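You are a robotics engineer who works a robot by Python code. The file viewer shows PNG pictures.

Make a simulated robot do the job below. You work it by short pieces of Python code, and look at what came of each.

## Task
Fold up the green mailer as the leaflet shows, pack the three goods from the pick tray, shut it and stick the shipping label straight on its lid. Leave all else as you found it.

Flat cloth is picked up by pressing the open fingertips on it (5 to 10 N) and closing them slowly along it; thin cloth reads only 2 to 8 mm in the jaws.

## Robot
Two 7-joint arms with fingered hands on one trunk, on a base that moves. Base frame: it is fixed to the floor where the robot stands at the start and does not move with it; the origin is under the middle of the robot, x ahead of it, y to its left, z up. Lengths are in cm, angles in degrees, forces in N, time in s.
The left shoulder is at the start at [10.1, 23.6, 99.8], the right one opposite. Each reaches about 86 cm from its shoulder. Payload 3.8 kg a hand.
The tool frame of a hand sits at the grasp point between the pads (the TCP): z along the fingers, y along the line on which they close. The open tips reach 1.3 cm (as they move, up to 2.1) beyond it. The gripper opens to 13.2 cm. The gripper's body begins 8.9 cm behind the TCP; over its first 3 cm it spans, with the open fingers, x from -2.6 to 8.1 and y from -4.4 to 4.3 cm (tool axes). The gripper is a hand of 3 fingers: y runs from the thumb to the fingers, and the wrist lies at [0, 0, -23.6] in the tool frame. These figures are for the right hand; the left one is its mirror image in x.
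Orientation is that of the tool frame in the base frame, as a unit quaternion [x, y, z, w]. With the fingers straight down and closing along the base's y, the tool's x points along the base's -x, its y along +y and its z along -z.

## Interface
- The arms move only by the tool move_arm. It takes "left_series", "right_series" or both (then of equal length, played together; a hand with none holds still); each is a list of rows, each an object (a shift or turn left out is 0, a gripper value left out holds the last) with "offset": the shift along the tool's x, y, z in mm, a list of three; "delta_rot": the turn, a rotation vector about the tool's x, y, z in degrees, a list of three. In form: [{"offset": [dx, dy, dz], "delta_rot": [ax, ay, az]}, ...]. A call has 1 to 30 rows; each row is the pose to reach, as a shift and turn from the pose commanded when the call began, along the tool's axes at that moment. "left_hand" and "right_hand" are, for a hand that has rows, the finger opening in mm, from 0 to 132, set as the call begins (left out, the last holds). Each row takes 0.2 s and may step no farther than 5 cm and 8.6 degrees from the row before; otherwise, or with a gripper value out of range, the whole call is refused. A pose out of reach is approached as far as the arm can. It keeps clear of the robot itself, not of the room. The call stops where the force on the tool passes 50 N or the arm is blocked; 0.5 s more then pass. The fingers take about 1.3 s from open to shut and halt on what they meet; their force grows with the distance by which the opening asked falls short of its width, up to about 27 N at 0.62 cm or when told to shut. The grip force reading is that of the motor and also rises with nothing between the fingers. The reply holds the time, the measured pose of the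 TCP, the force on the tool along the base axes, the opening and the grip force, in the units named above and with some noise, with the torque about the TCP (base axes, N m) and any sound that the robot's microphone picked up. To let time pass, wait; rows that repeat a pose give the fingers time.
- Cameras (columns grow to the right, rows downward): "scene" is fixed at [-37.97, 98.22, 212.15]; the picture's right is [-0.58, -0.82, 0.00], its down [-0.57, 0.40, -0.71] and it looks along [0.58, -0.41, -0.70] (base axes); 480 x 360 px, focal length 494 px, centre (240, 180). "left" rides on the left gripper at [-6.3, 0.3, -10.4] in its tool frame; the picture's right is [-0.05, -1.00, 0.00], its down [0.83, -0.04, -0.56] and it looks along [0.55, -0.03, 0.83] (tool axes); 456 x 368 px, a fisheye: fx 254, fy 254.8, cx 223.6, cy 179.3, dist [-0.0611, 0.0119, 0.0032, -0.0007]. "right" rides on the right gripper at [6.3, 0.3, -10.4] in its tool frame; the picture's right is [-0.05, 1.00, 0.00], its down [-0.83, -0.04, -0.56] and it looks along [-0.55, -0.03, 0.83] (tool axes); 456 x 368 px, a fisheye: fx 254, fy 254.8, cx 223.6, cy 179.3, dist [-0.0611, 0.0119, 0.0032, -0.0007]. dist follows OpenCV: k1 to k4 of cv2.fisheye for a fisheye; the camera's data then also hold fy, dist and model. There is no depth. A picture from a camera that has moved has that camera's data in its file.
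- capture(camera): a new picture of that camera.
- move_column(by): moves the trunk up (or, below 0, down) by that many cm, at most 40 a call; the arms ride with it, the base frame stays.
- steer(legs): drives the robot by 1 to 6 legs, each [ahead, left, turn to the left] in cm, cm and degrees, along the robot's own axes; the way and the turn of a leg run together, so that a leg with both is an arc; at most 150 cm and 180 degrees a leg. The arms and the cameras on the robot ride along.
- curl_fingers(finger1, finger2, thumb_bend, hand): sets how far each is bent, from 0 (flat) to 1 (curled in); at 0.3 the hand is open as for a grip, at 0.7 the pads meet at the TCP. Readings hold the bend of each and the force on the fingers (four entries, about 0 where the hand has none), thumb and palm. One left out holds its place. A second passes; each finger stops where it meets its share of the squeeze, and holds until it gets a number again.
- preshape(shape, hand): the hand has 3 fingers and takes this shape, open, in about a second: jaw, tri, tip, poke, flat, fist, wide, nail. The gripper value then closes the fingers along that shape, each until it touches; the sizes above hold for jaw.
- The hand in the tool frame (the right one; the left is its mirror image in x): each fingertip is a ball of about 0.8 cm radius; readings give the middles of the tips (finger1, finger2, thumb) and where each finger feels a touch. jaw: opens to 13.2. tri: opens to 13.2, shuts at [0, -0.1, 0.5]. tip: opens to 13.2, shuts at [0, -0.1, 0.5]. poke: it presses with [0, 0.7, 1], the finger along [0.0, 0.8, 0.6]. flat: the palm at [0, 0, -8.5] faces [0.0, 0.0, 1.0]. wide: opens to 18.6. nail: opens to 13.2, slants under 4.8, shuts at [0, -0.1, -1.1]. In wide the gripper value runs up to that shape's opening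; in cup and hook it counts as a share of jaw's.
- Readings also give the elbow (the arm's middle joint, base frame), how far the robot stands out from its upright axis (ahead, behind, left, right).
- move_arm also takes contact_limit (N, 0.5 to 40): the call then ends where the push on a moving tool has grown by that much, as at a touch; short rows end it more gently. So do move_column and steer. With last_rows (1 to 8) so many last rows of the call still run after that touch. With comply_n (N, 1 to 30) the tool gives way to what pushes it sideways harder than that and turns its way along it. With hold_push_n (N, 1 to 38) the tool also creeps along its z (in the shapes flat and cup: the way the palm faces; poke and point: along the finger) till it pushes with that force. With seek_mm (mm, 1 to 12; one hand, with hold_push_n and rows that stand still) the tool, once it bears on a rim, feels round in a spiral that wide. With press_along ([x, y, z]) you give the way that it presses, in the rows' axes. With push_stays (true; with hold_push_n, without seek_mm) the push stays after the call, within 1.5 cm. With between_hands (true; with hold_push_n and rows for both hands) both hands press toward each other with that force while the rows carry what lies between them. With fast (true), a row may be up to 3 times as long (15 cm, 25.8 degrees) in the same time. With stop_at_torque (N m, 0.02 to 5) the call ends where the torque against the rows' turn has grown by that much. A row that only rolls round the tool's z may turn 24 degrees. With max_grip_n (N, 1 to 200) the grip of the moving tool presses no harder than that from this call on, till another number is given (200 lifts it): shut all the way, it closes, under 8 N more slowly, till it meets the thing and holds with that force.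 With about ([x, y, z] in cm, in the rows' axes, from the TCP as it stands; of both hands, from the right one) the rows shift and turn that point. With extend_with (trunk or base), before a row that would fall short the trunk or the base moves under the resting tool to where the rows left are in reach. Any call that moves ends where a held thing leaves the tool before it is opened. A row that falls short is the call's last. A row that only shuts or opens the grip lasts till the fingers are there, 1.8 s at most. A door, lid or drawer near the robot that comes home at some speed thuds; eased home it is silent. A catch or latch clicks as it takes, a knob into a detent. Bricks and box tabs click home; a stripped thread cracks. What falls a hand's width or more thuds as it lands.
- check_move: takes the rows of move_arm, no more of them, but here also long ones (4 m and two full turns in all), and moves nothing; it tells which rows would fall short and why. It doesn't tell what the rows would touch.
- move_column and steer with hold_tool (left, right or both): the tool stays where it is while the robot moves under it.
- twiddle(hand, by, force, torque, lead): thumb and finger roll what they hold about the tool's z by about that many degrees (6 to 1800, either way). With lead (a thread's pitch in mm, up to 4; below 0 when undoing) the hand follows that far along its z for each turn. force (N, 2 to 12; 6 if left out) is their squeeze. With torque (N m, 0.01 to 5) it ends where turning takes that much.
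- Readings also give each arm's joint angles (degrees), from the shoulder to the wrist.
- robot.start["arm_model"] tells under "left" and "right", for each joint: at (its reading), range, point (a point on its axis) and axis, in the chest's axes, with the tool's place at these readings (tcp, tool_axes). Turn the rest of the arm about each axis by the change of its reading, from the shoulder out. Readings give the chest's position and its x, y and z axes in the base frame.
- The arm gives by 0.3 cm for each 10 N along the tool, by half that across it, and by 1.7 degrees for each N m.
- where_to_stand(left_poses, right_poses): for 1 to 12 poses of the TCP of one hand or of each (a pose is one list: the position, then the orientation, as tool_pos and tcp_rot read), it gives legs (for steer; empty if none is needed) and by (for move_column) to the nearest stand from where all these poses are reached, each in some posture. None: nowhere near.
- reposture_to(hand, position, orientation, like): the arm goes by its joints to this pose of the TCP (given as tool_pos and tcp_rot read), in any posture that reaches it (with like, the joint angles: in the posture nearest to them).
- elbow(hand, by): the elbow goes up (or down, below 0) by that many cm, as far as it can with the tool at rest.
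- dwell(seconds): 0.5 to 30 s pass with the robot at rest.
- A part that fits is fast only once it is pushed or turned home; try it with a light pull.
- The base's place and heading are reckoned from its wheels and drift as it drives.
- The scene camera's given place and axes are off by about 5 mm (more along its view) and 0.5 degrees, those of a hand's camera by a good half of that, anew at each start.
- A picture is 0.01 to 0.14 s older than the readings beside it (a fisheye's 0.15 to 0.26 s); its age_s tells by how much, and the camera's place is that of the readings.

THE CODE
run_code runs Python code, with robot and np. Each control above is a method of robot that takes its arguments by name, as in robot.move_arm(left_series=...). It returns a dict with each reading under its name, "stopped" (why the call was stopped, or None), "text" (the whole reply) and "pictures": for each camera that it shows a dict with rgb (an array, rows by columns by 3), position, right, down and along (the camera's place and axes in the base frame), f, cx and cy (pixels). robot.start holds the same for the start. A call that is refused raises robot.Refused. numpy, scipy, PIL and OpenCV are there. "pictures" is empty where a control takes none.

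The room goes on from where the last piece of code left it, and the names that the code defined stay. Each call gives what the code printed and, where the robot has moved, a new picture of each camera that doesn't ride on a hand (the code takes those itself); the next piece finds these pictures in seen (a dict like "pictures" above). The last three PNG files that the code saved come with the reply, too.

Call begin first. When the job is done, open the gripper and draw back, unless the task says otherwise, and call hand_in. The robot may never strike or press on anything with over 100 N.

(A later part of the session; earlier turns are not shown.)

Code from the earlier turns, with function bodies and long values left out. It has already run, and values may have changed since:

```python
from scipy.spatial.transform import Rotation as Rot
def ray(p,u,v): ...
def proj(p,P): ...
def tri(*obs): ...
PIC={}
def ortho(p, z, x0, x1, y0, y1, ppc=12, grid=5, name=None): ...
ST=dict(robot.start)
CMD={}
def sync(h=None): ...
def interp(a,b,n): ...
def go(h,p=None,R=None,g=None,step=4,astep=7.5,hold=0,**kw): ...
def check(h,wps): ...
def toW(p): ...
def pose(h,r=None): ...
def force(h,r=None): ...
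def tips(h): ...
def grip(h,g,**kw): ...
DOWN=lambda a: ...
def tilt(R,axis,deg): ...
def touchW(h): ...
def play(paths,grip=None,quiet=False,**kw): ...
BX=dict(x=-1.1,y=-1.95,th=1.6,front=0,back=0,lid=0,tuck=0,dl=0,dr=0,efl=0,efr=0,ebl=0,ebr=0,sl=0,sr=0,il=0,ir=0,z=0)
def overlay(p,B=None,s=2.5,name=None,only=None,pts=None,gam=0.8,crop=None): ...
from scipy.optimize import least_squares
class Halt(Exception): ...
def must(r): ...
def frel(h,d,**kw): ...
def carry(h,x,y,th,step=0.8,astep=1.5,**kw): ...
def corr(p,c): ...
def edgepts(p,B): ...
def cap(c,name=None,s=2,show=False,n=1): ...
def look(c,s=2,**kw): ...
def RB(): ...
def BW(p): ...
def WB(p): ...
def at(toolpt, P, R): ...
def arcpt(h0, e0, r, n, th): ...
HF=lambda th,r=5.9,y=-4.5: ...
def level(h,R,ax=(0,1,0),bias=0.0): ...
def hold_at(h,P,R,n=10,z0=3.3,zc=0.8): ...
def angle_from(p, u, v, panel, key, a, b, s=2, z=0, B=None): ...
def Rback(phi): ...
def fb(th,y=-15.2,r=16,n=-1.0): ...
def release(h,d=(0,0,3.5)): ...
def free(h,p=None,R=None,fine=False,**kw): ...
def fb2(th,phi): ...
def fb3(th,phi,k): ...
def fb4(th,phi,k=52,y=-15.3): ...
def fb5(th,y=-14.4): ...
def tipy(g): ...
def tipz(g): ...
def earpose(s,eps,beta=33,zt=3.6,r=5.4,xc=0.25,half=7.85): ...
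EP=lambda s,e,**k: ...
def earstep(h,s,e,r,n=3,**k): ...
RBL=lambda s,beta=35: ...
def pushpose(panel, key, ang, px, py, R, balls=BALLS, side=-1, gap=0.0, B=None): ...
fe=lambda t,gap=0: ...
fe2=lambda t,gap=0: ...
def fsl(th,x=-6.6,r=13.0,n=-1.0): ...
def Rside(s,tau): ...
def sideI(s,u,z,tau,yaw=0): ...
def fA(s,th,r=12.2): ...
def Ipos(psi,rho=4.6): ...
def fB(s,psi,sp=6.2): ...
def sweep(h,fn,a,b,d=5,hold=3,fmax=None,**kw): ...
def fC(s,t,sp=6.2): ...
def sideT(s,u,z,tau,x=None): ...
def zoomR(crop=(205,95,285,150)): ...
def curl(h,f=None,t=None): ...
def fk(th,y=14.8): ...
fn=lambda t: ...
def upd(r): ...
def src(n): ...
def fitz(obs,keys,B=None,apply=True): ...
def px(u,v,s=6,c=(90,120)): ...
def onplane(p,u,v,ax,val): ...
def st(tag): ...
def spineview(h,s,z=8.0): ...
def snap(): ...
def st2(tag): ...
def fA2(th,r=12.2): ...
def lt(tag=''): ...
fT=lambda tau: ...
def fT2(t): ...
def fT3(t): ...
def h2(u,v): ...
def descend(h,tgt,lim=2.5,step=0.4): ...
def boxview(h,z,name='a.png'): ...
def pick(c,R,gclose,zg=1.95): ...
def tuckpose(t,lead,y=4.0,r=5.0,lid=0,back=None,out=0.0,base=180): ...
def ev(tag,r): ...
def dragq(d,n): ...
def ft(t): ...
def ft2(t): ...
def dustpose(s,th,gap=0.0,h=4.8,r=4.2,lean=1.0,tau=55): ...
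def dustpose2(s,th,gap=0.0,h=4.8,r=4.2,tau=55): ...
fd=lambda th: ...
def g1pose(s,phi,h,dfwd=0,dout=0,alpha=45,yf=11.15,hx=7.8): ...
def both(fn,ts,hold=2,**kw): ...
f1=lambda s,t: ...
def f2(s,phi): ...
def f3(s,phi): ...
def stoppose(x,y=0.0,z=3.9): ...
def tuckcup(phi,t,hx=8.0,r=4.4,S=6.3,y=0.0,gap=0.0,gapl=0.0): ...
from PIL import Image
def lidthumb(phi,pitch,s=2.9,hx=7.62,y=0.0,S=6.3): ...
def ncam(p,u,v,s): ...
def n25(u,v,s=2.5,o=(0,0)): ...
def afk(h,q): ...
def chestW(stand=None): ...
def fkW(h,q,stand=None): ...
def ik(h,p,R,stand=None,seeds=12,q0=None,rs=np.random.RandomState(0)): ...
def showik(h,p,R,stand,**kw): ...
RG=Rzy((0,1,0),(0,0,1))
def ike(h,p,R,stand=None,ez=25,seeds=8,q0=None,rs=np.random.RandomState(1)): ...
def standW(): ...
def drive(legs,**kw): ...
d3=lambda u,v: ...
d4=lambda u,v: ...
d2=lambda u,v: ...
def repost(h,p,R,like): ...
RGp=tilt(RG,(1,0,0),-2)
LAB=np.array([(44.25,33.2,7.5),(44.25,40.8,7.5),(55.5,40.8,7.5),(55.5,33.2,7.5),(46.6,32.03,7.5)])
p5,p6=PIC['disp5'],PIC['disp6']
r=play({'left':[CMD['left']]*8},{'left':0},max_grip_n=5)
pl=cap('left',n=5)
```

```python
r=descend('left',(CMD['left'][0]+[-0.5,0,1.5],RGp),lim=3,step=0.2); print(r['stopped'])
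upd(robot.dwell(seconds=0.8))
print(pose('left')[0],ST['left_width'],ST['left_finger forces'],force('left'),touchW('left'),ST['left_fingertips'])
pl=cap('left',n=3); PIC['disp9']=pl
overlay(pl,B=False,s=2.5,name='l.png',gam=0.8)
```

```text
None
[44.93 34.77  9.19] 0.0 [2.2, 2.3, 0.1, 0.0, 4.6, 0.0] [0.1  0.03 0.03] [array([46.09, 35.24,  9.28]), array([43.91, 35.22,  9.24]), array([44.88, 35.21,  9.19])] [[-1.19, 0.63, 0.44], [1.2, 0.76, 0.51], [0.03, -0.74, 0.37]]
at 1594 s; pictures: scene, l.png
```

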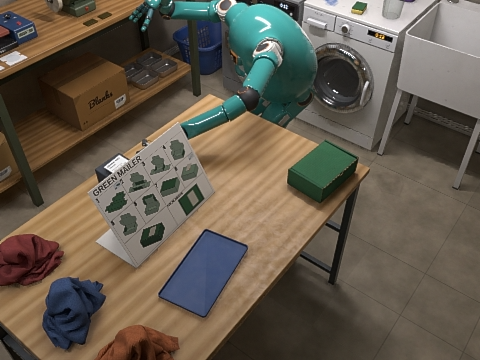

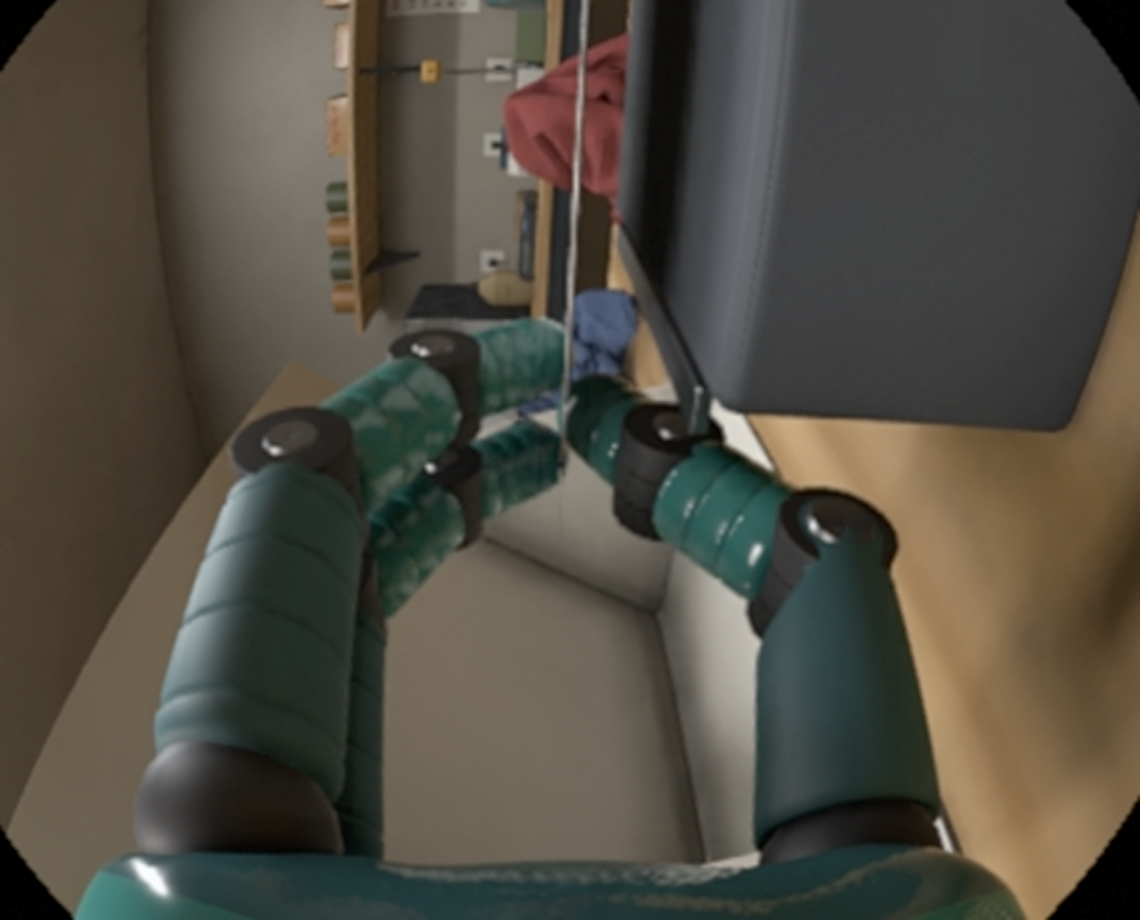

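```python
free('left',CMD['left'][0]+[0.5,-1,6],RGp,step=1.5)
free('left',np.array([48.,18,20]),RGp,step=2.5)
print(pose('left')[0],ST['left_finger forces'],ST['left_joint angles'],toW(ST['left_elbow']))
pl=cap('left',n=2)
overlay(pl,B=False,s=2,name='l.png',gam=0.8)
ps=cap('scene',n=3); overlay(ps,B=False,s=6,name='s.png',crop=(85,70,235,200),gam=0.8)
print(CMD['right'],ST['right_joint angles'])
```

```text
[47.89 18.   19.96] [2.3, 2.3, 0.0, 0.0, 4.6, 0.1] [105.2, 101.7, -79.3, 117.6, 5.1, -70.4, 103.7] [ 21.29 -18.08  27.47]
(array([102.69, -24.65,  24.09]), Rotation.from_matrix(array([[ 0.35,  0.91,  0.22],
                            [ 0.61, -0.4 ,  0.68],
                            [ 0.71, -0.1 , -0.7 ]]))) [95.3, 59.4, -7.9, 121.4, -116.3, 114.5, -37.0]
at 1597 s; pictures: scene, l.png, s.png
```

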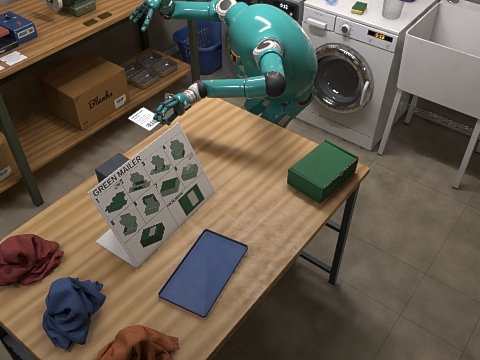

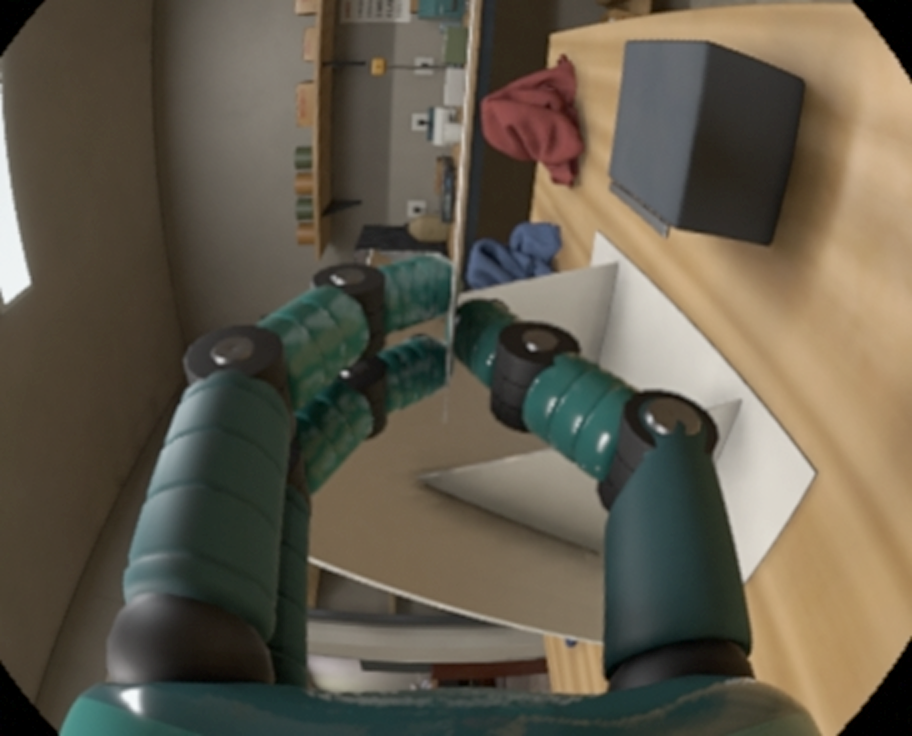

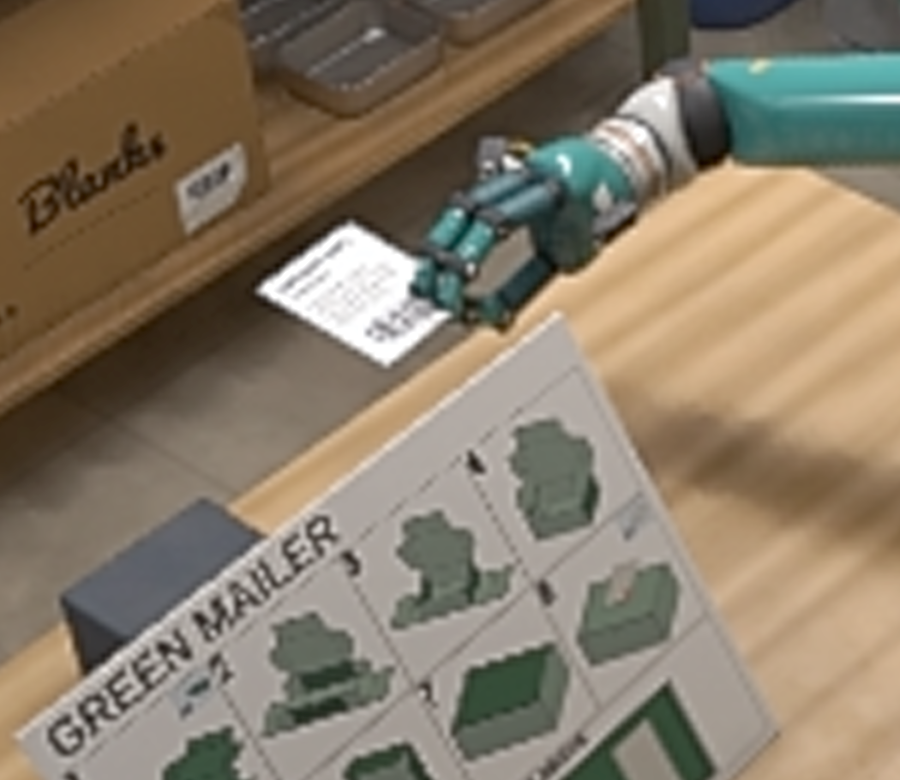

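```python
RBx=Rot.from_euler('z',BX['th'],degrees=True)
RLp=RBx*tilt(RG,(1,0,0),-28); PLp=BW((-4.4,-3.7,10.7))
RRp=RBx*DOWN(270); PRp=BW((1.0,1.2,9.2))
for stand in [(-10,-74,90),(-5,-76,100),(5,-74,110),(-12,-72,95)]:
    print(stand)
    ike('left',PLp,RLp,stand,ez=28,q0=np.array([123,59,-101,117,-4,-84,84.]))
    ike('left',PLp+[0,-3,8],RLp,stand,ez=28,q0=np.array([123,59,-101,117,-4,-84,84.]))
    ike('right',PRp,RRp,stand,ez=32,q0=np.array([130,60,-60,70,-60,100,-37.]))
    ike('right',PRp+[3,0,10],RRp,stand,ez=36,q0=np.array([130,60,-60,70,-60,100,-37.]))
```

```text
(-10, -74, 90)
   [129.  48. -87. 125.  36. -93. 106.] margin 19.0 elbow [-42. -33.  28.]
   [ 127.   47.  -68.  128.   44. -105.   96.] margin 10.0 elbow [-42. -33.  28.]
   [138.  41. -93.  64. -68.  89.  55.] margin 26.0 elbow [ 16. -33.  32.]
   [145.  43. -90.  55. -66. 101.  49.] margin 14.0 elbow [ 16. -34.  36.]
(-5, -76, 100)
   [129.  45. -88. 118.  34. -80.  99.] margin 26.0 elbow [-42. -40.  28.]
   [128.  46. -70. 122.  42. -92.  89.] margin 22.0 elbow [-42. -41.  28.]
   [137.  49. -93.  66. -69.  90.  60.] margin 25.0 elbow [ 18. -31.  32.]
   [145.  50. -92.  59. -66. 101.  54.] margin 14.0 elbow [ 18. -32.  36.]
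(5, -74, 110)
   [128.  51. -88. 120.  32. -68.  93.] margin 24.0 elbow [-40. -47.  28.]
   [126.  53. -70. 125.  43. -79.  82.] margin 19.0 elbow [-41. -48.  28.]
   [136.  52. -92.  72. -70.  90.  72.] margin 25.0 elbow [ 21. -25.  32.]
   [144.  54. -90.  66. -67. 101.  68.] margin 14.0 elbow [ 22. -27.  36.]
(-12, -72, 95)
   [131.  38. -87. 121.  36. -94. 107.] margin 21.0 elbow [-41. -32.  28.]
   [ 129.   37.  -69.  124.   43. -106.   96.] margin 9.0 elbow [-41. -32.  28.]
   [136.  56. -90.  81. -71.  90.  62.] margin 25.0 elbow [ 18. -30.  32.]
   [144.  58. -88.  73. -67. 101.  56.] margin 14.0 elbow [ 19. -32.  36.]
at 1597 s; pictures: none, as the robot has not moved
```

```python
def legW(dx,dy):
    a=np.radians(standW()[2]); return [float(dx*np.cos(a)+dy*np.sin(a)),float(-dx*np.sin(a)+dy*np.cos(a)),0]
s=standW()
drive([legW(0,-77-s[1])]); print(pose('left')[0],ST['left_finger forces'])
s=standW()
drive([legW(-3-s[0],-77-s[1])]); print(pose('left')[0],ST['left_finger forces'])
drive([[0,0,102-standW()[2]]]); print(pose('left')[0],pose('right')[0],ST['left_finger forces'])
pr=cap('right',n=2); overlay(pr,s=2,name='r.png',gam=0.8)
```

```text
stand [ 57.47 -76.71  59.8 ] stopped None [67.8, 28.8, 60.9, 50.2] []
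[48.07  4.35 20.07] [2.3, 2.4, 0.0, 0.0, 4.7, 0.0]
stand [ -2.76 -77.18  60.  ] stopped None [67.8, 28.8, 60.8, 50.2] []
[-12.05   3.86  19.96] [2.3, 2.6, 0.0, 0.0, 4.7, 0.0]
stand [ -2.91 -76.9  102.4 ] stopped None [67.8, 28.8, 60.9, 50.2] []
[-64.07 -23.5   20.02] [  5.09 -18.16  24.07] [2.1, 2.4, 0.1, 0.0, 4.5, 0.1]
at 1607 s; pictures: scene, r.png
```

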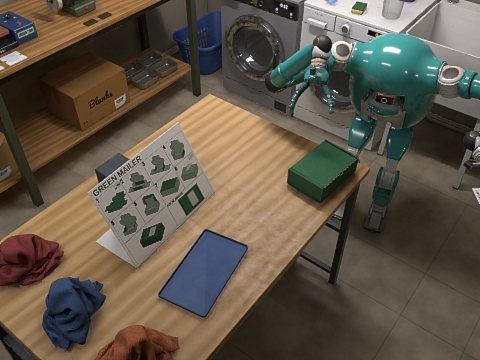

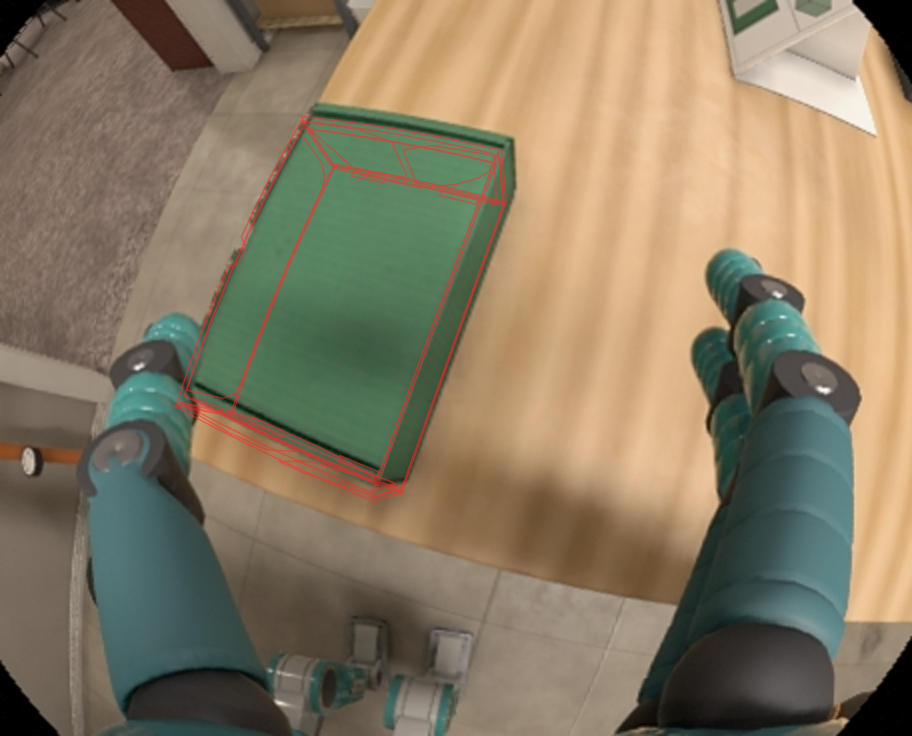

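```python
tg=(BW((11,-1,20)),RBx*DOWN(270))
check('right',[tg])
free('right',*tg,fine=True)
upd(robot.dwell(seconds=0.5))
pr=cap('right',n=6); PIC['lid1']=pr
overlay(pr,B=False,s=2.5,name='r.png',gam=0.7)
im=ortho(pr,7.85,-18,6,-28,2,ppc=34,grid=2); Image.fromarray((255*(im/255.)**0.7).astype(np.uint8)).save('o.png')
print(ST['right_joint angles'])
```

```text
every row is in reach
right fingertips at the last pose, as now bent (base frame): [[69.8, -11.9, 99.5], [67.4, -12.5, 99.5], [65.3, 2.1, 99.5]]
[136.5, 61.5, -75.3, 71.1, -75.0, 108.3, 58.8]
at 1611 s; pictures: scene, r.png, o.png
```

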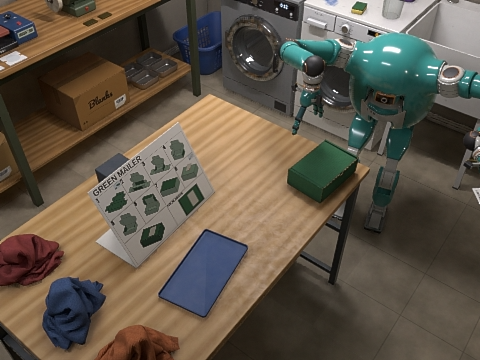

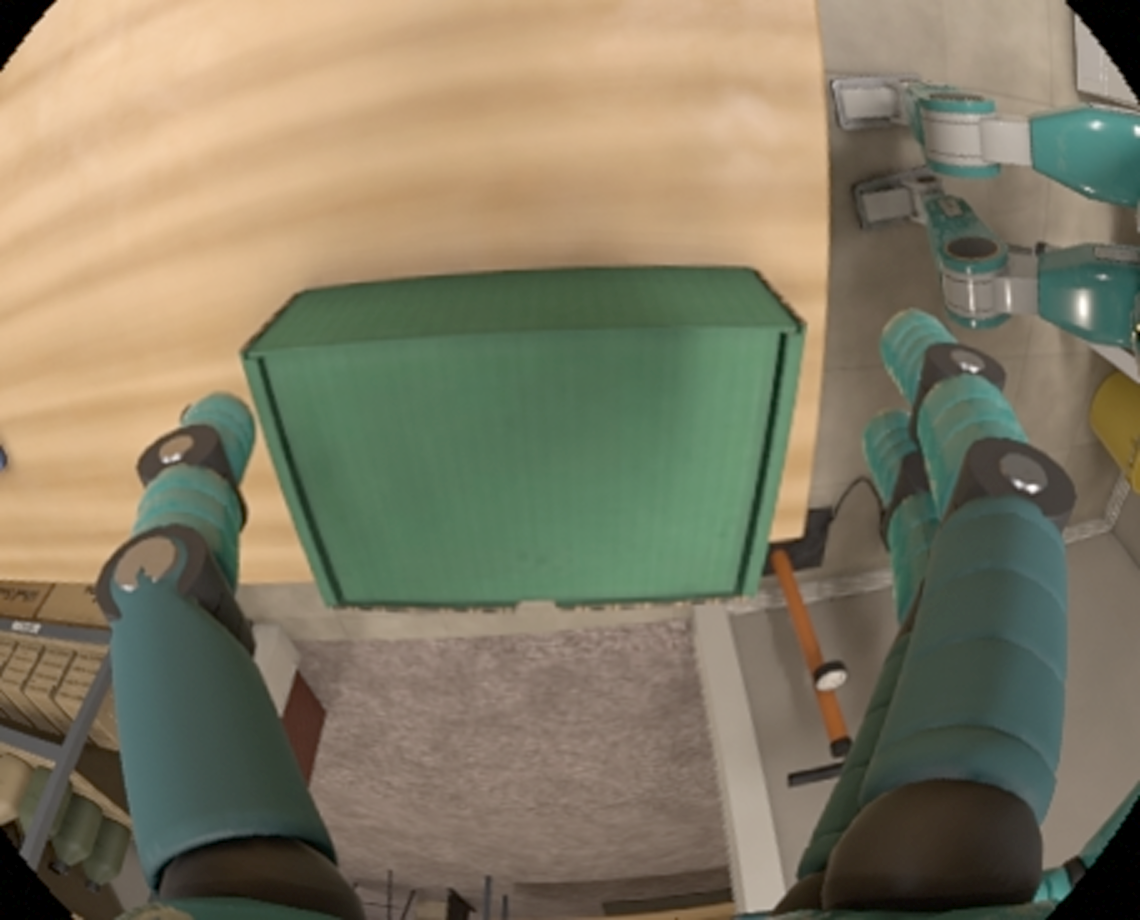

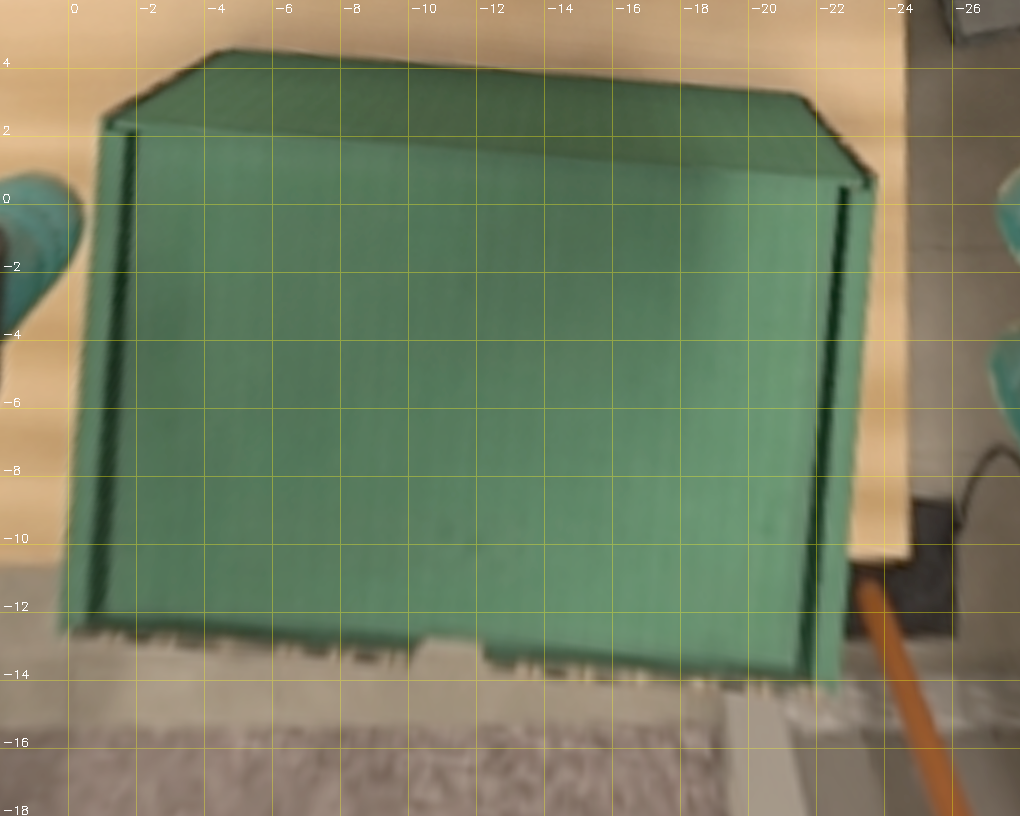

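```python
BX.update(lid=90,tuck=90,front=87)
obs=[(pr,2.5,[(('base',7.77,11.45,0.0),(301,292)),(('base',7.77,-11.45,0.0),(755,268)),(('base',7.77,11.5,7.7),(242,353)),(('base',7.77,-11.5,7.7),(805,326)),(('base',-7.45,11.55,7.8),(327,606)),(('base',-7.45,-11.55,7.8),(755,597))])]
fitz(obs,['x','y','th'])
overlay(pr,s=4,name='o.png',gam=0.7,crop=(85,95,335,255))
RBx=Rot.from_euler('z',BX['th'],degrees=True)
RLv=RBx*tilt(RG,(1,0,0),-5)
w1=(np.array([-35.,-20,21]),interp(CMD['left'],(CMD['left'][0],RLv),2)[0][1]); w2=(BW((-4.4,-4.5,17)),RLv)
check('left',[w1,w2])
```

```text
{'x': -6.11, 'y': -11.79, 'th': -4.47} res px [ 0.1 -1.3 -0.3 -1.  -1.9  0.5  1.6  0.4 -0.7  2.   1.   1.6]
every row is in reach
left fingertips at the last pose, as now bent (base frame): [[53.7, -9.8, 97.6], [51.4, -10.3, 97.6], [52.6, -10.3, 96.2]]
at 1611 s; pictures: scene, o.png
```

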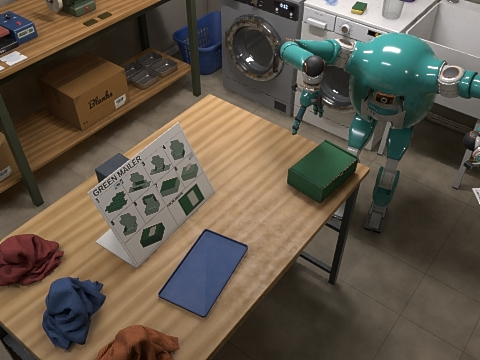

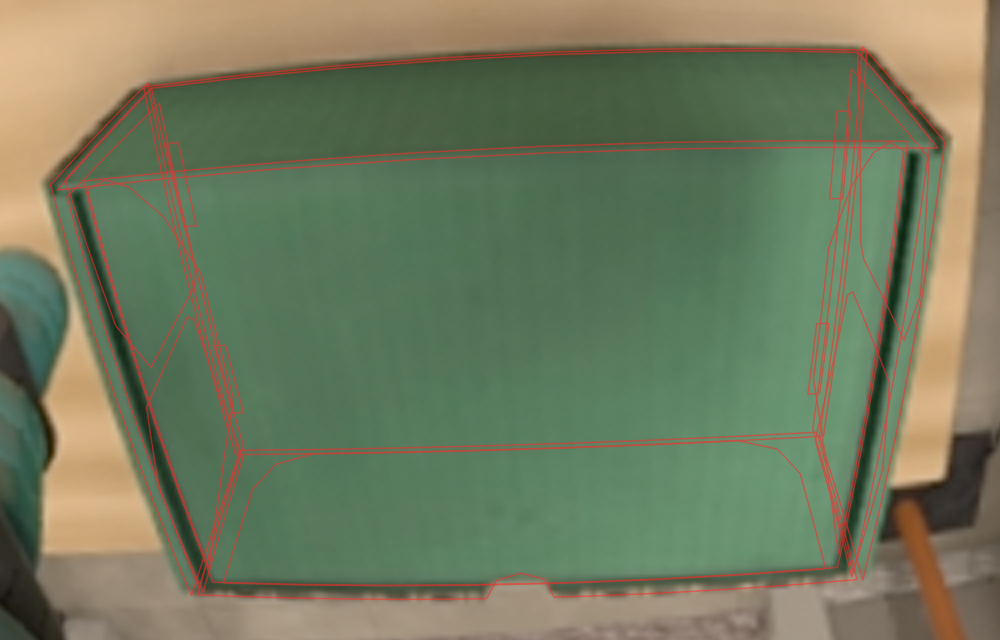

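```python
free('left',*w1,step=3); free('left',BW((-14,-5,17)),RLv,step=3); free('left',BW((-4.4,-4.5,16)),RLv,step=2,fine=True)
upd(robot.dwell(seconds=0.5))
print(ST['left_finger forces'],ST['left_joint angles'],toW(ST['left_elbow']))
pa=cap('right',n=6); PIC['lab1']=pa; HP1=pose('left')
LT=np.array([(1.42,0,-1.38),(1.42,0,6.17),(-9.93,0,6.17),(-9.93,0,-1.38)])
overlay(pa,B=False,s=2.5,name='r.png',gam=0.8,pts=HP1[0]+HP1[1].apply(LT))
```

```text
[2.3, 2.5, 0.0, 0.1, 4.7, 0.0] [113.5, 44.4, -78.8, 119.7, 0.2, -83.0, 94.0] [-42.21 -43.31  20.4 ]
at 1618 s; pictures: scene, r.png
```

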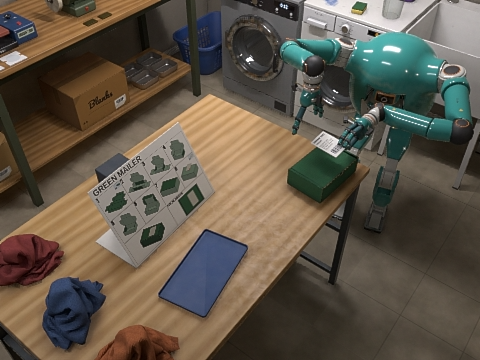

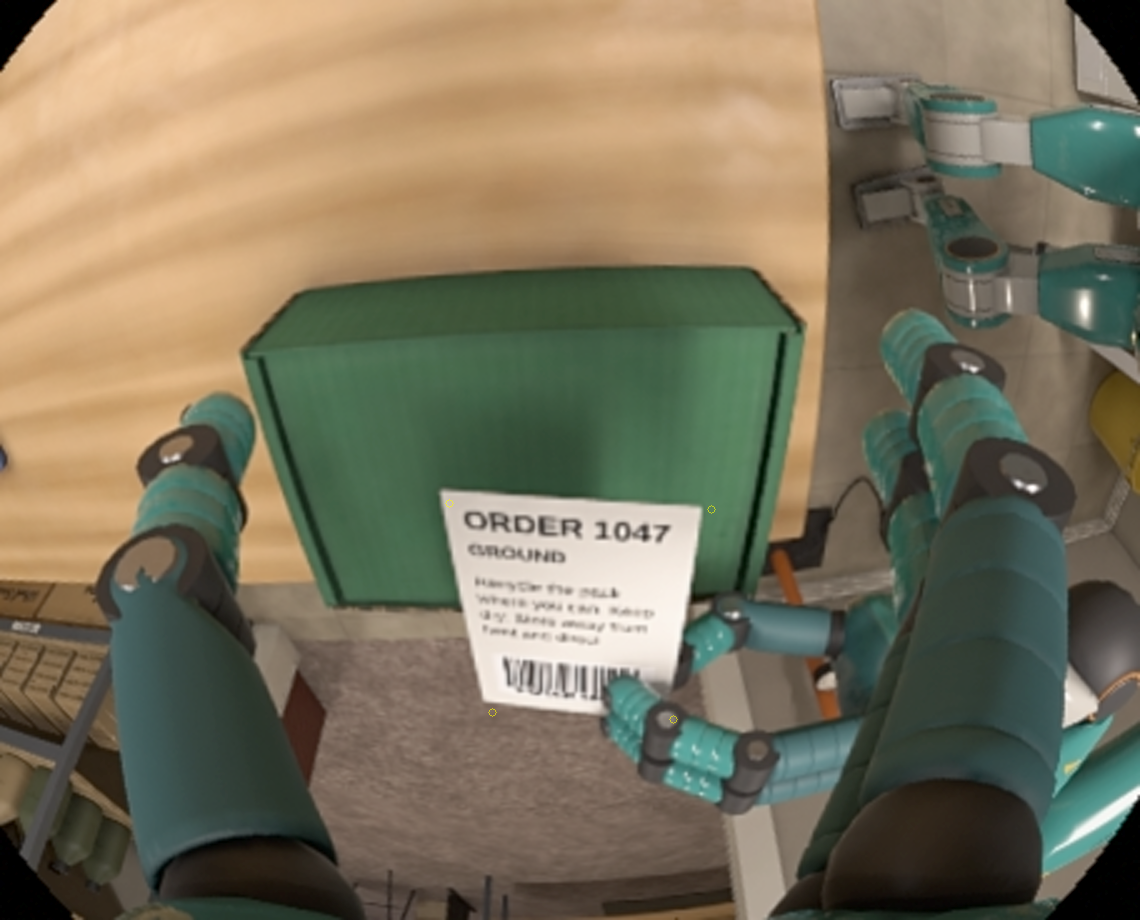

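```python
tg=(BW((10,8,19)),RBx*tilt(DOWN(270),(1,0,0),0))
check('right',[tg])
free('right',*tg,fine=True)
upd(robot.dwell(seconds=0.5))
pb=cap('right',n=6); PIC['lab2']=pb; HP2=pose('left')
pl=cap('left',n=4); PIC['lab3']=pl
overlay(pa,B=False,s=7,name='a.png',gam=0.9,crop=(165,185,295,300))
overlay(pb,B=False,s=2.5,name='b.png',gam=0.8,pts=HP2[0]+HP2[1].apply(LT))
overlay(pl,B=False,s=2.5,name='l.png',gam=0.8,pts=HP2[0]+HP2[1].apply(LT))
```

```text
every row is in reach
right fingertips at the last pose, as now bent (base frame): [[66.9, -2.3, 98.5], [64.6, -2.8, 98.5], [62.7, 11.8, 98.5]]
   >> ['right hand out of reach, approached as far as the arm can: row 1 (row 1: the arm is stretched; short by 0.6 cm and 0.0 degrees)']
at 1621 s; pictures: scene, a.png, b.png, l.png
```

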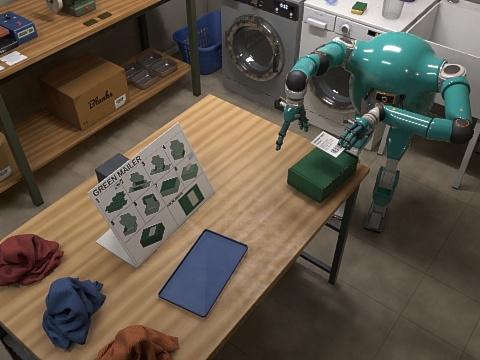

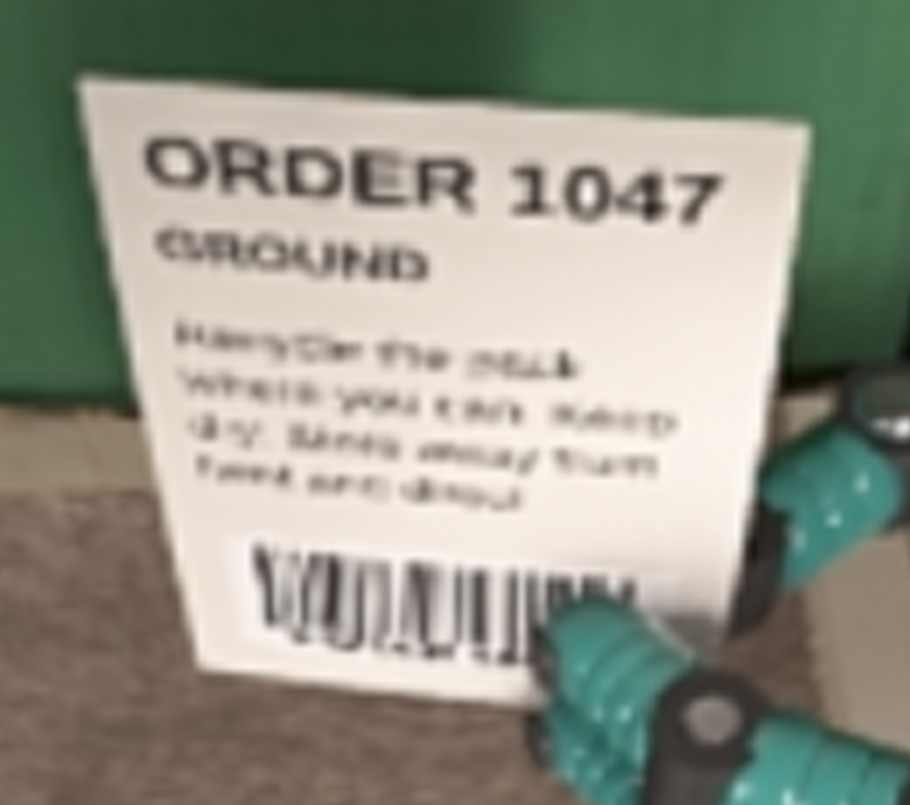

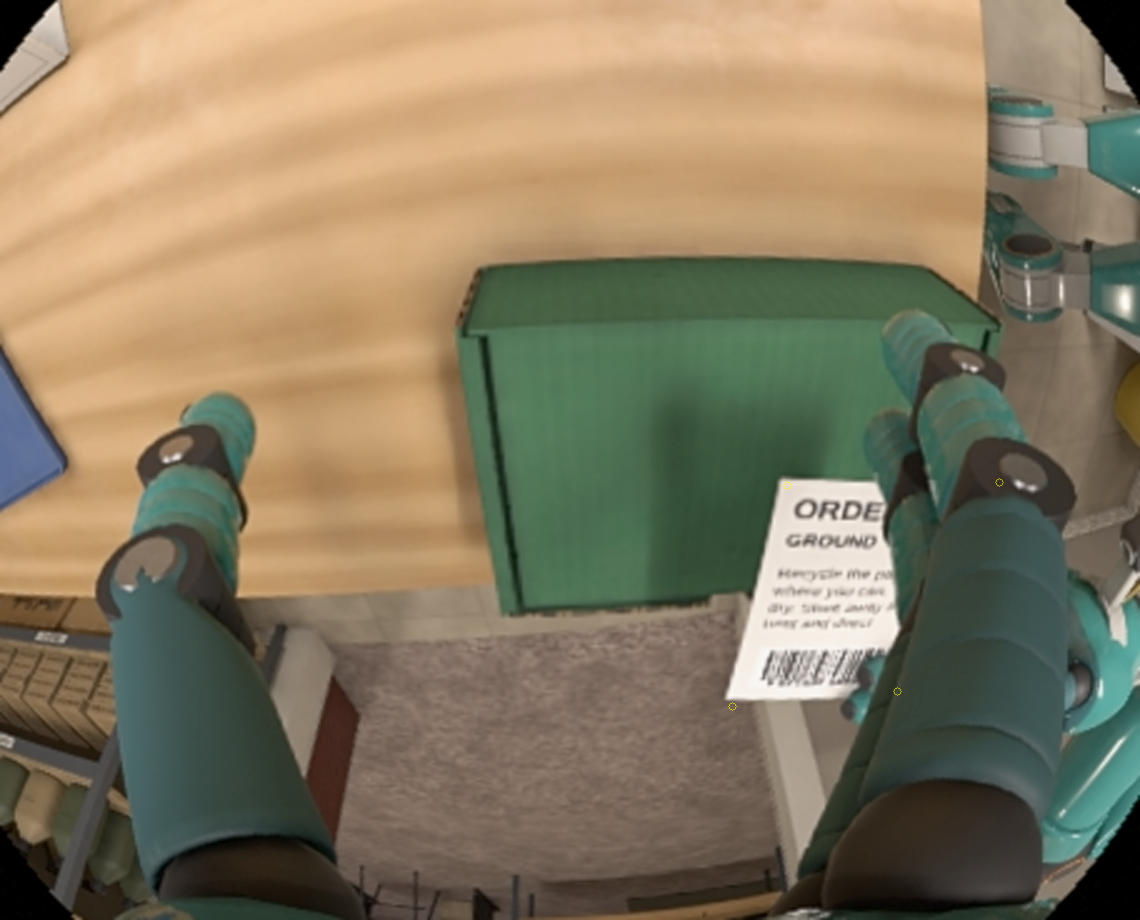

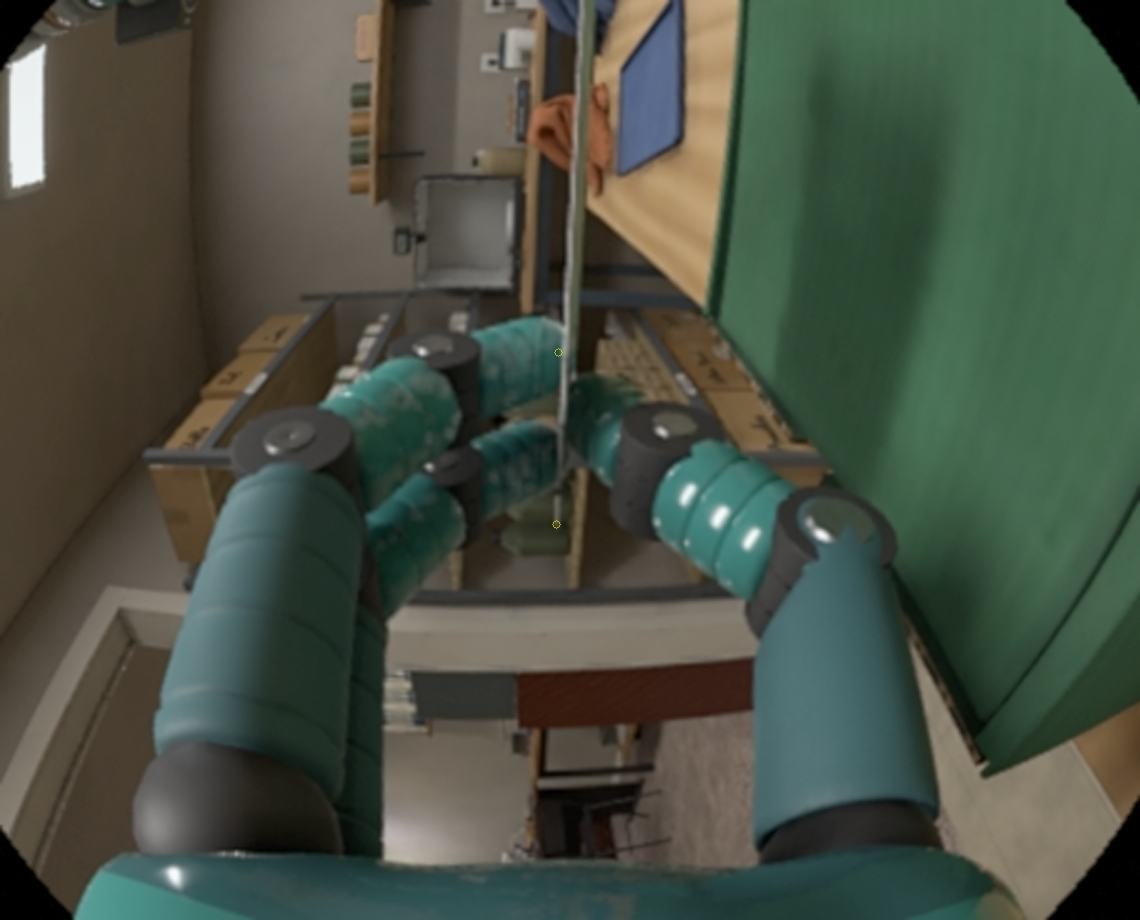

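```python
LL,LW=11.4,7.55
# label frame: x along length (toward text top), y to its left, z up ; nominal in tool: x=-tx, y=+tz, z=+ty
RN=Rot.from_matrix(np.array([[-1,0,0],[0,0,1],[0,1,0]],float).T)
LC={'tl':(LL/2,LW/2,0),'tr':(LL/2,-LW/2,0),'bl':(-LL/2,LW/2,0),'br':(-LL/2,-LW/2,0)}
def labfit(obs,x0=None,gy=0.0):
    def f(v):
        R=Rot.from_rotvec(v[3:])*RN; c=v[:3]; out=[]
        for p,HP,k,uv in obs:
            out+=list(proj(p,HP[0]+HP[1].apply(c+R.apply(LC[k])))-np.array(uv))
        n=R.apply([0,0,1])
        out+=[5*n@(np.array([-1.2,-0.05,0.42])-c),5*n@(np.array([1.2,0.02,0.45])-c)]
        return np.array(out)
    r=least_squares(f,x0 if x0 is not None else [-4.25,0,2.4,0,0,0]); print(r.x[:3].round(2),np.degrees(r.x[3:]).round(1),r.fun.round(1))
    return r.x[:3],Rot.from_rotvec(r.x[3:])*RN
obs=[(pa,HP1,'tl',n25(79,75,7,(165,185))),(pa,HP1,'tr',n25(811,125,7,(165,185))),(pa,HP1,'bl',n25(200,666,7,(165,185))),(pb,HP2,'tl',n25(780,478)),(pb,HP2,'bl',n25(726,699)),(pl,HP2,'br',n25(557,522))]
LCEN,LROT=labfit(obs)
print({k:(LCEN+LROT.apply(v)).round(2) for k,v in LC.items()})
# thumb joints in tool frame
def toolpt(p,HP,u,v,xt):
    o,d=ray(p,*n25(u,v)); o=HP[1].inv().apply(o-HP[0]); d=HP[1].inv().apply(d); return (o+d*(xt-o[0])/d[0]).round(2)
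for nm,q in [('distal centre',(675,427)),('distal rim',(725,440)),('knuckle centre',(838,522)),('knuckle rim',(896,545))]:
    print(nm,toolpt(pl,HP2,*q,-0.9),toolpt(pl,HP2,*q,-1.1))
```

```text
[-4.22 -0.25  2.65] [ 3.3 -0.2  0.2] [ 1.9  1.5  0.3  0.8  1.5  1.7 -1.3 -1.2 -0.6 -0.2  0.3 -1.7  0.3  0.6]
{'tl': array([-9.94, -0.49,  6.4 ]), 'tr': array([-9.91, -0.06, -1.14]), 'bl': array([ 1.46, -0.45,  6.44]), 'br': array([ 1.49, -0.02, -1.09])}
distal centre [-0.9  -1.83 -1.53] [-1.1  -1.75 -1.86]
distal rim [-0.9  -2.63 -1.85] [-1.1  -2.52 -2.17]
knuckle centre [-0.9  -3.96 -3.91] [-1.1  -3.8  -4.15]
knuckle rim [-0.9  -4.78 -4.42] [-1.1  -4.59 -4.65]
at 1621 s; pictures: none, as the robot has not moved
```

```python
EDGE=LCEN+LROT.apply((0,LW/2,0))
def laypose(h=0.0,tl=30.3,x=0.05,y=1.72,zl=7.75,yaw=0.0):
    Rl=RBx*Rot.from_euler('z',yaw,degrees=True)*Rot.from_euler('x',-tl,degrees=True); Rt=Rl*LROT.inv()
    return BW((x,y,zl+h))-Rt.apply(EDGE),Rt
print(WB(laypose()[0]),laypose()[1].as_matrix().round(2))
sync('right'); free('right',BW((12,0,19)),RBx*DOWN(270))
check('left',[laypose(4),laypose(0.8),laypose(0)])
free('left',*laypose(4),step=1.5)
r=descend('left',laypose(0.8),lim=2,step=0.5); print(r['stopped'])
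free('left',*laypose(0.8),fine=True)
upd(robot.dwell(seconds=0.5))
pa=cap('right',n=6); HP1=pose('left'); pl=cap('left',n=4)
TGT=np.array([BW((0.05+a*LL/2,-2.05+b*LW/2,7.75)) for a,b in((1,1),(1,-1),(-1,-1),(-1,1))])
cor=lambda HP:[HP[0]+HP[1].apply(LCEN+LROT.apply(v)) for v in LC.values()]
overlay(pa,s=5,name='a.png',gam=0.8,crop=(120,120,340,290),pts=list(TGT)+cor(HP1),only=['lid'])
overlay(pl,B=False,s=2.5,name='l.png',gam=0.8,pts=list(TGT)+cor(HP1))
print(ST['left_finger forces'],[WB(c).round(2) for c in cor(HP1)])
```

```text
[-4.16 -3.81 11.08] [[-1.    0.03  0.07]
 [ 0.07  0.45  0.89]
 [-0.    0.89 -0.45]]
every row is in reach
left fingertips at the last pose, as now bent (base frame): [[53.9, -8.9, 91.3], [51.5, -9.4, 91.3], [52.8, -9.9, 90.1]]
None
[2.3, 2.4, 0.0, 0.0, 4.7, 0.0] [array([5.69, 1.78, 8.46]), array([ 5.71, -4.71, 12.3 ]), array([-5.71,  1.72,  8.41]), array([-5.69, -4.78, 12.26])]
at 1628 s; pictures: scene, a.png, l.png
```

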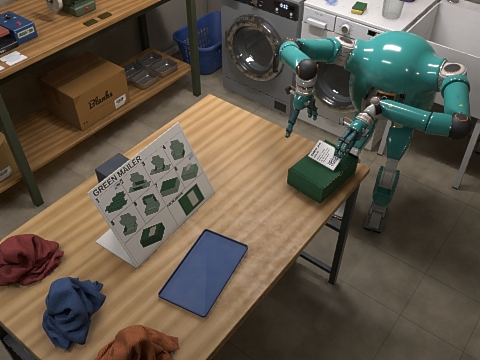

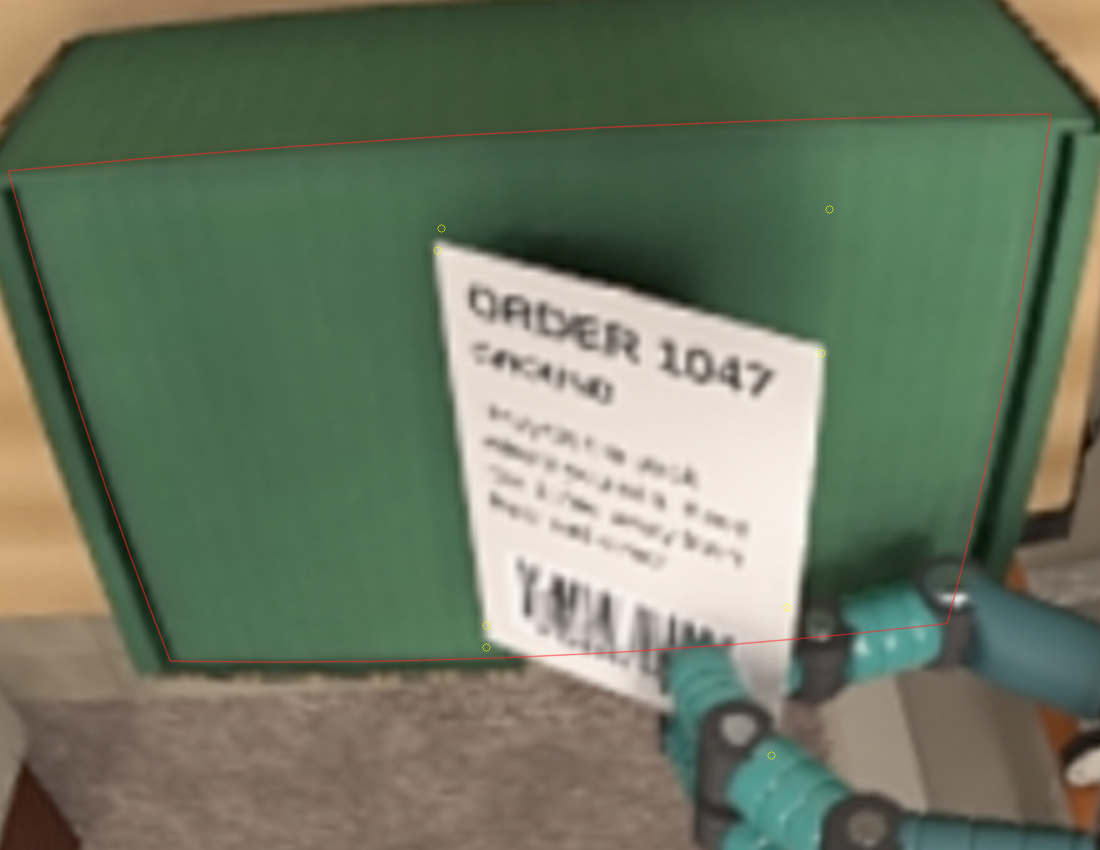

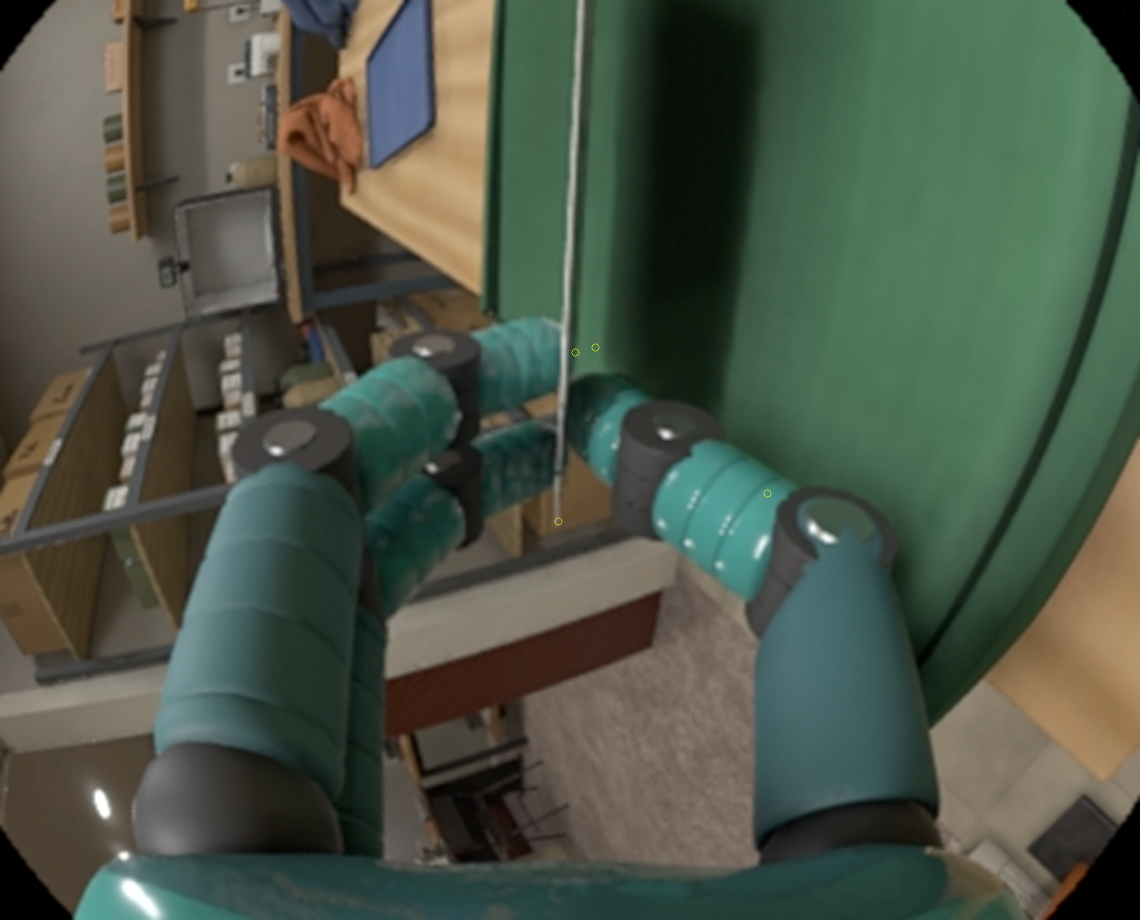

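```python
r=descend('left',laypose(0.3),lim=1.5,step=0.15); print(r['stopped'])
upd(robot.dwell(seconds=0.6))
pa=cap('right',n=6); HP1=pose('left'); pl=cap('left',n=4)
overlay(pa,s=5,name='a.png',gam=0.8,crop=(120,120,340,290),pts=list(TGT),only=['lid'])
overlay(pl,B=False,s=5,name='l.png',gam=0.7,pts=list(TGT),crop=(170,0,370,260))
print(force('left'),ST['left_finger forces'],[WB(c).round(2) for c in cor(HP1)])
```

```text
None
[-0.06  0.13  0.02] [2.3, 2.4, 0.0, 0.1, 4.8, 0.0] [array([5.69, 1.84, 8.01]), array([ 5.72, -4.65, 11.85]), array([-5.71,  1.78,  7.96]), array([-5.68, -4.72, 11.81])]
at 1630 s; pictures: scene, a.png, l.png
```

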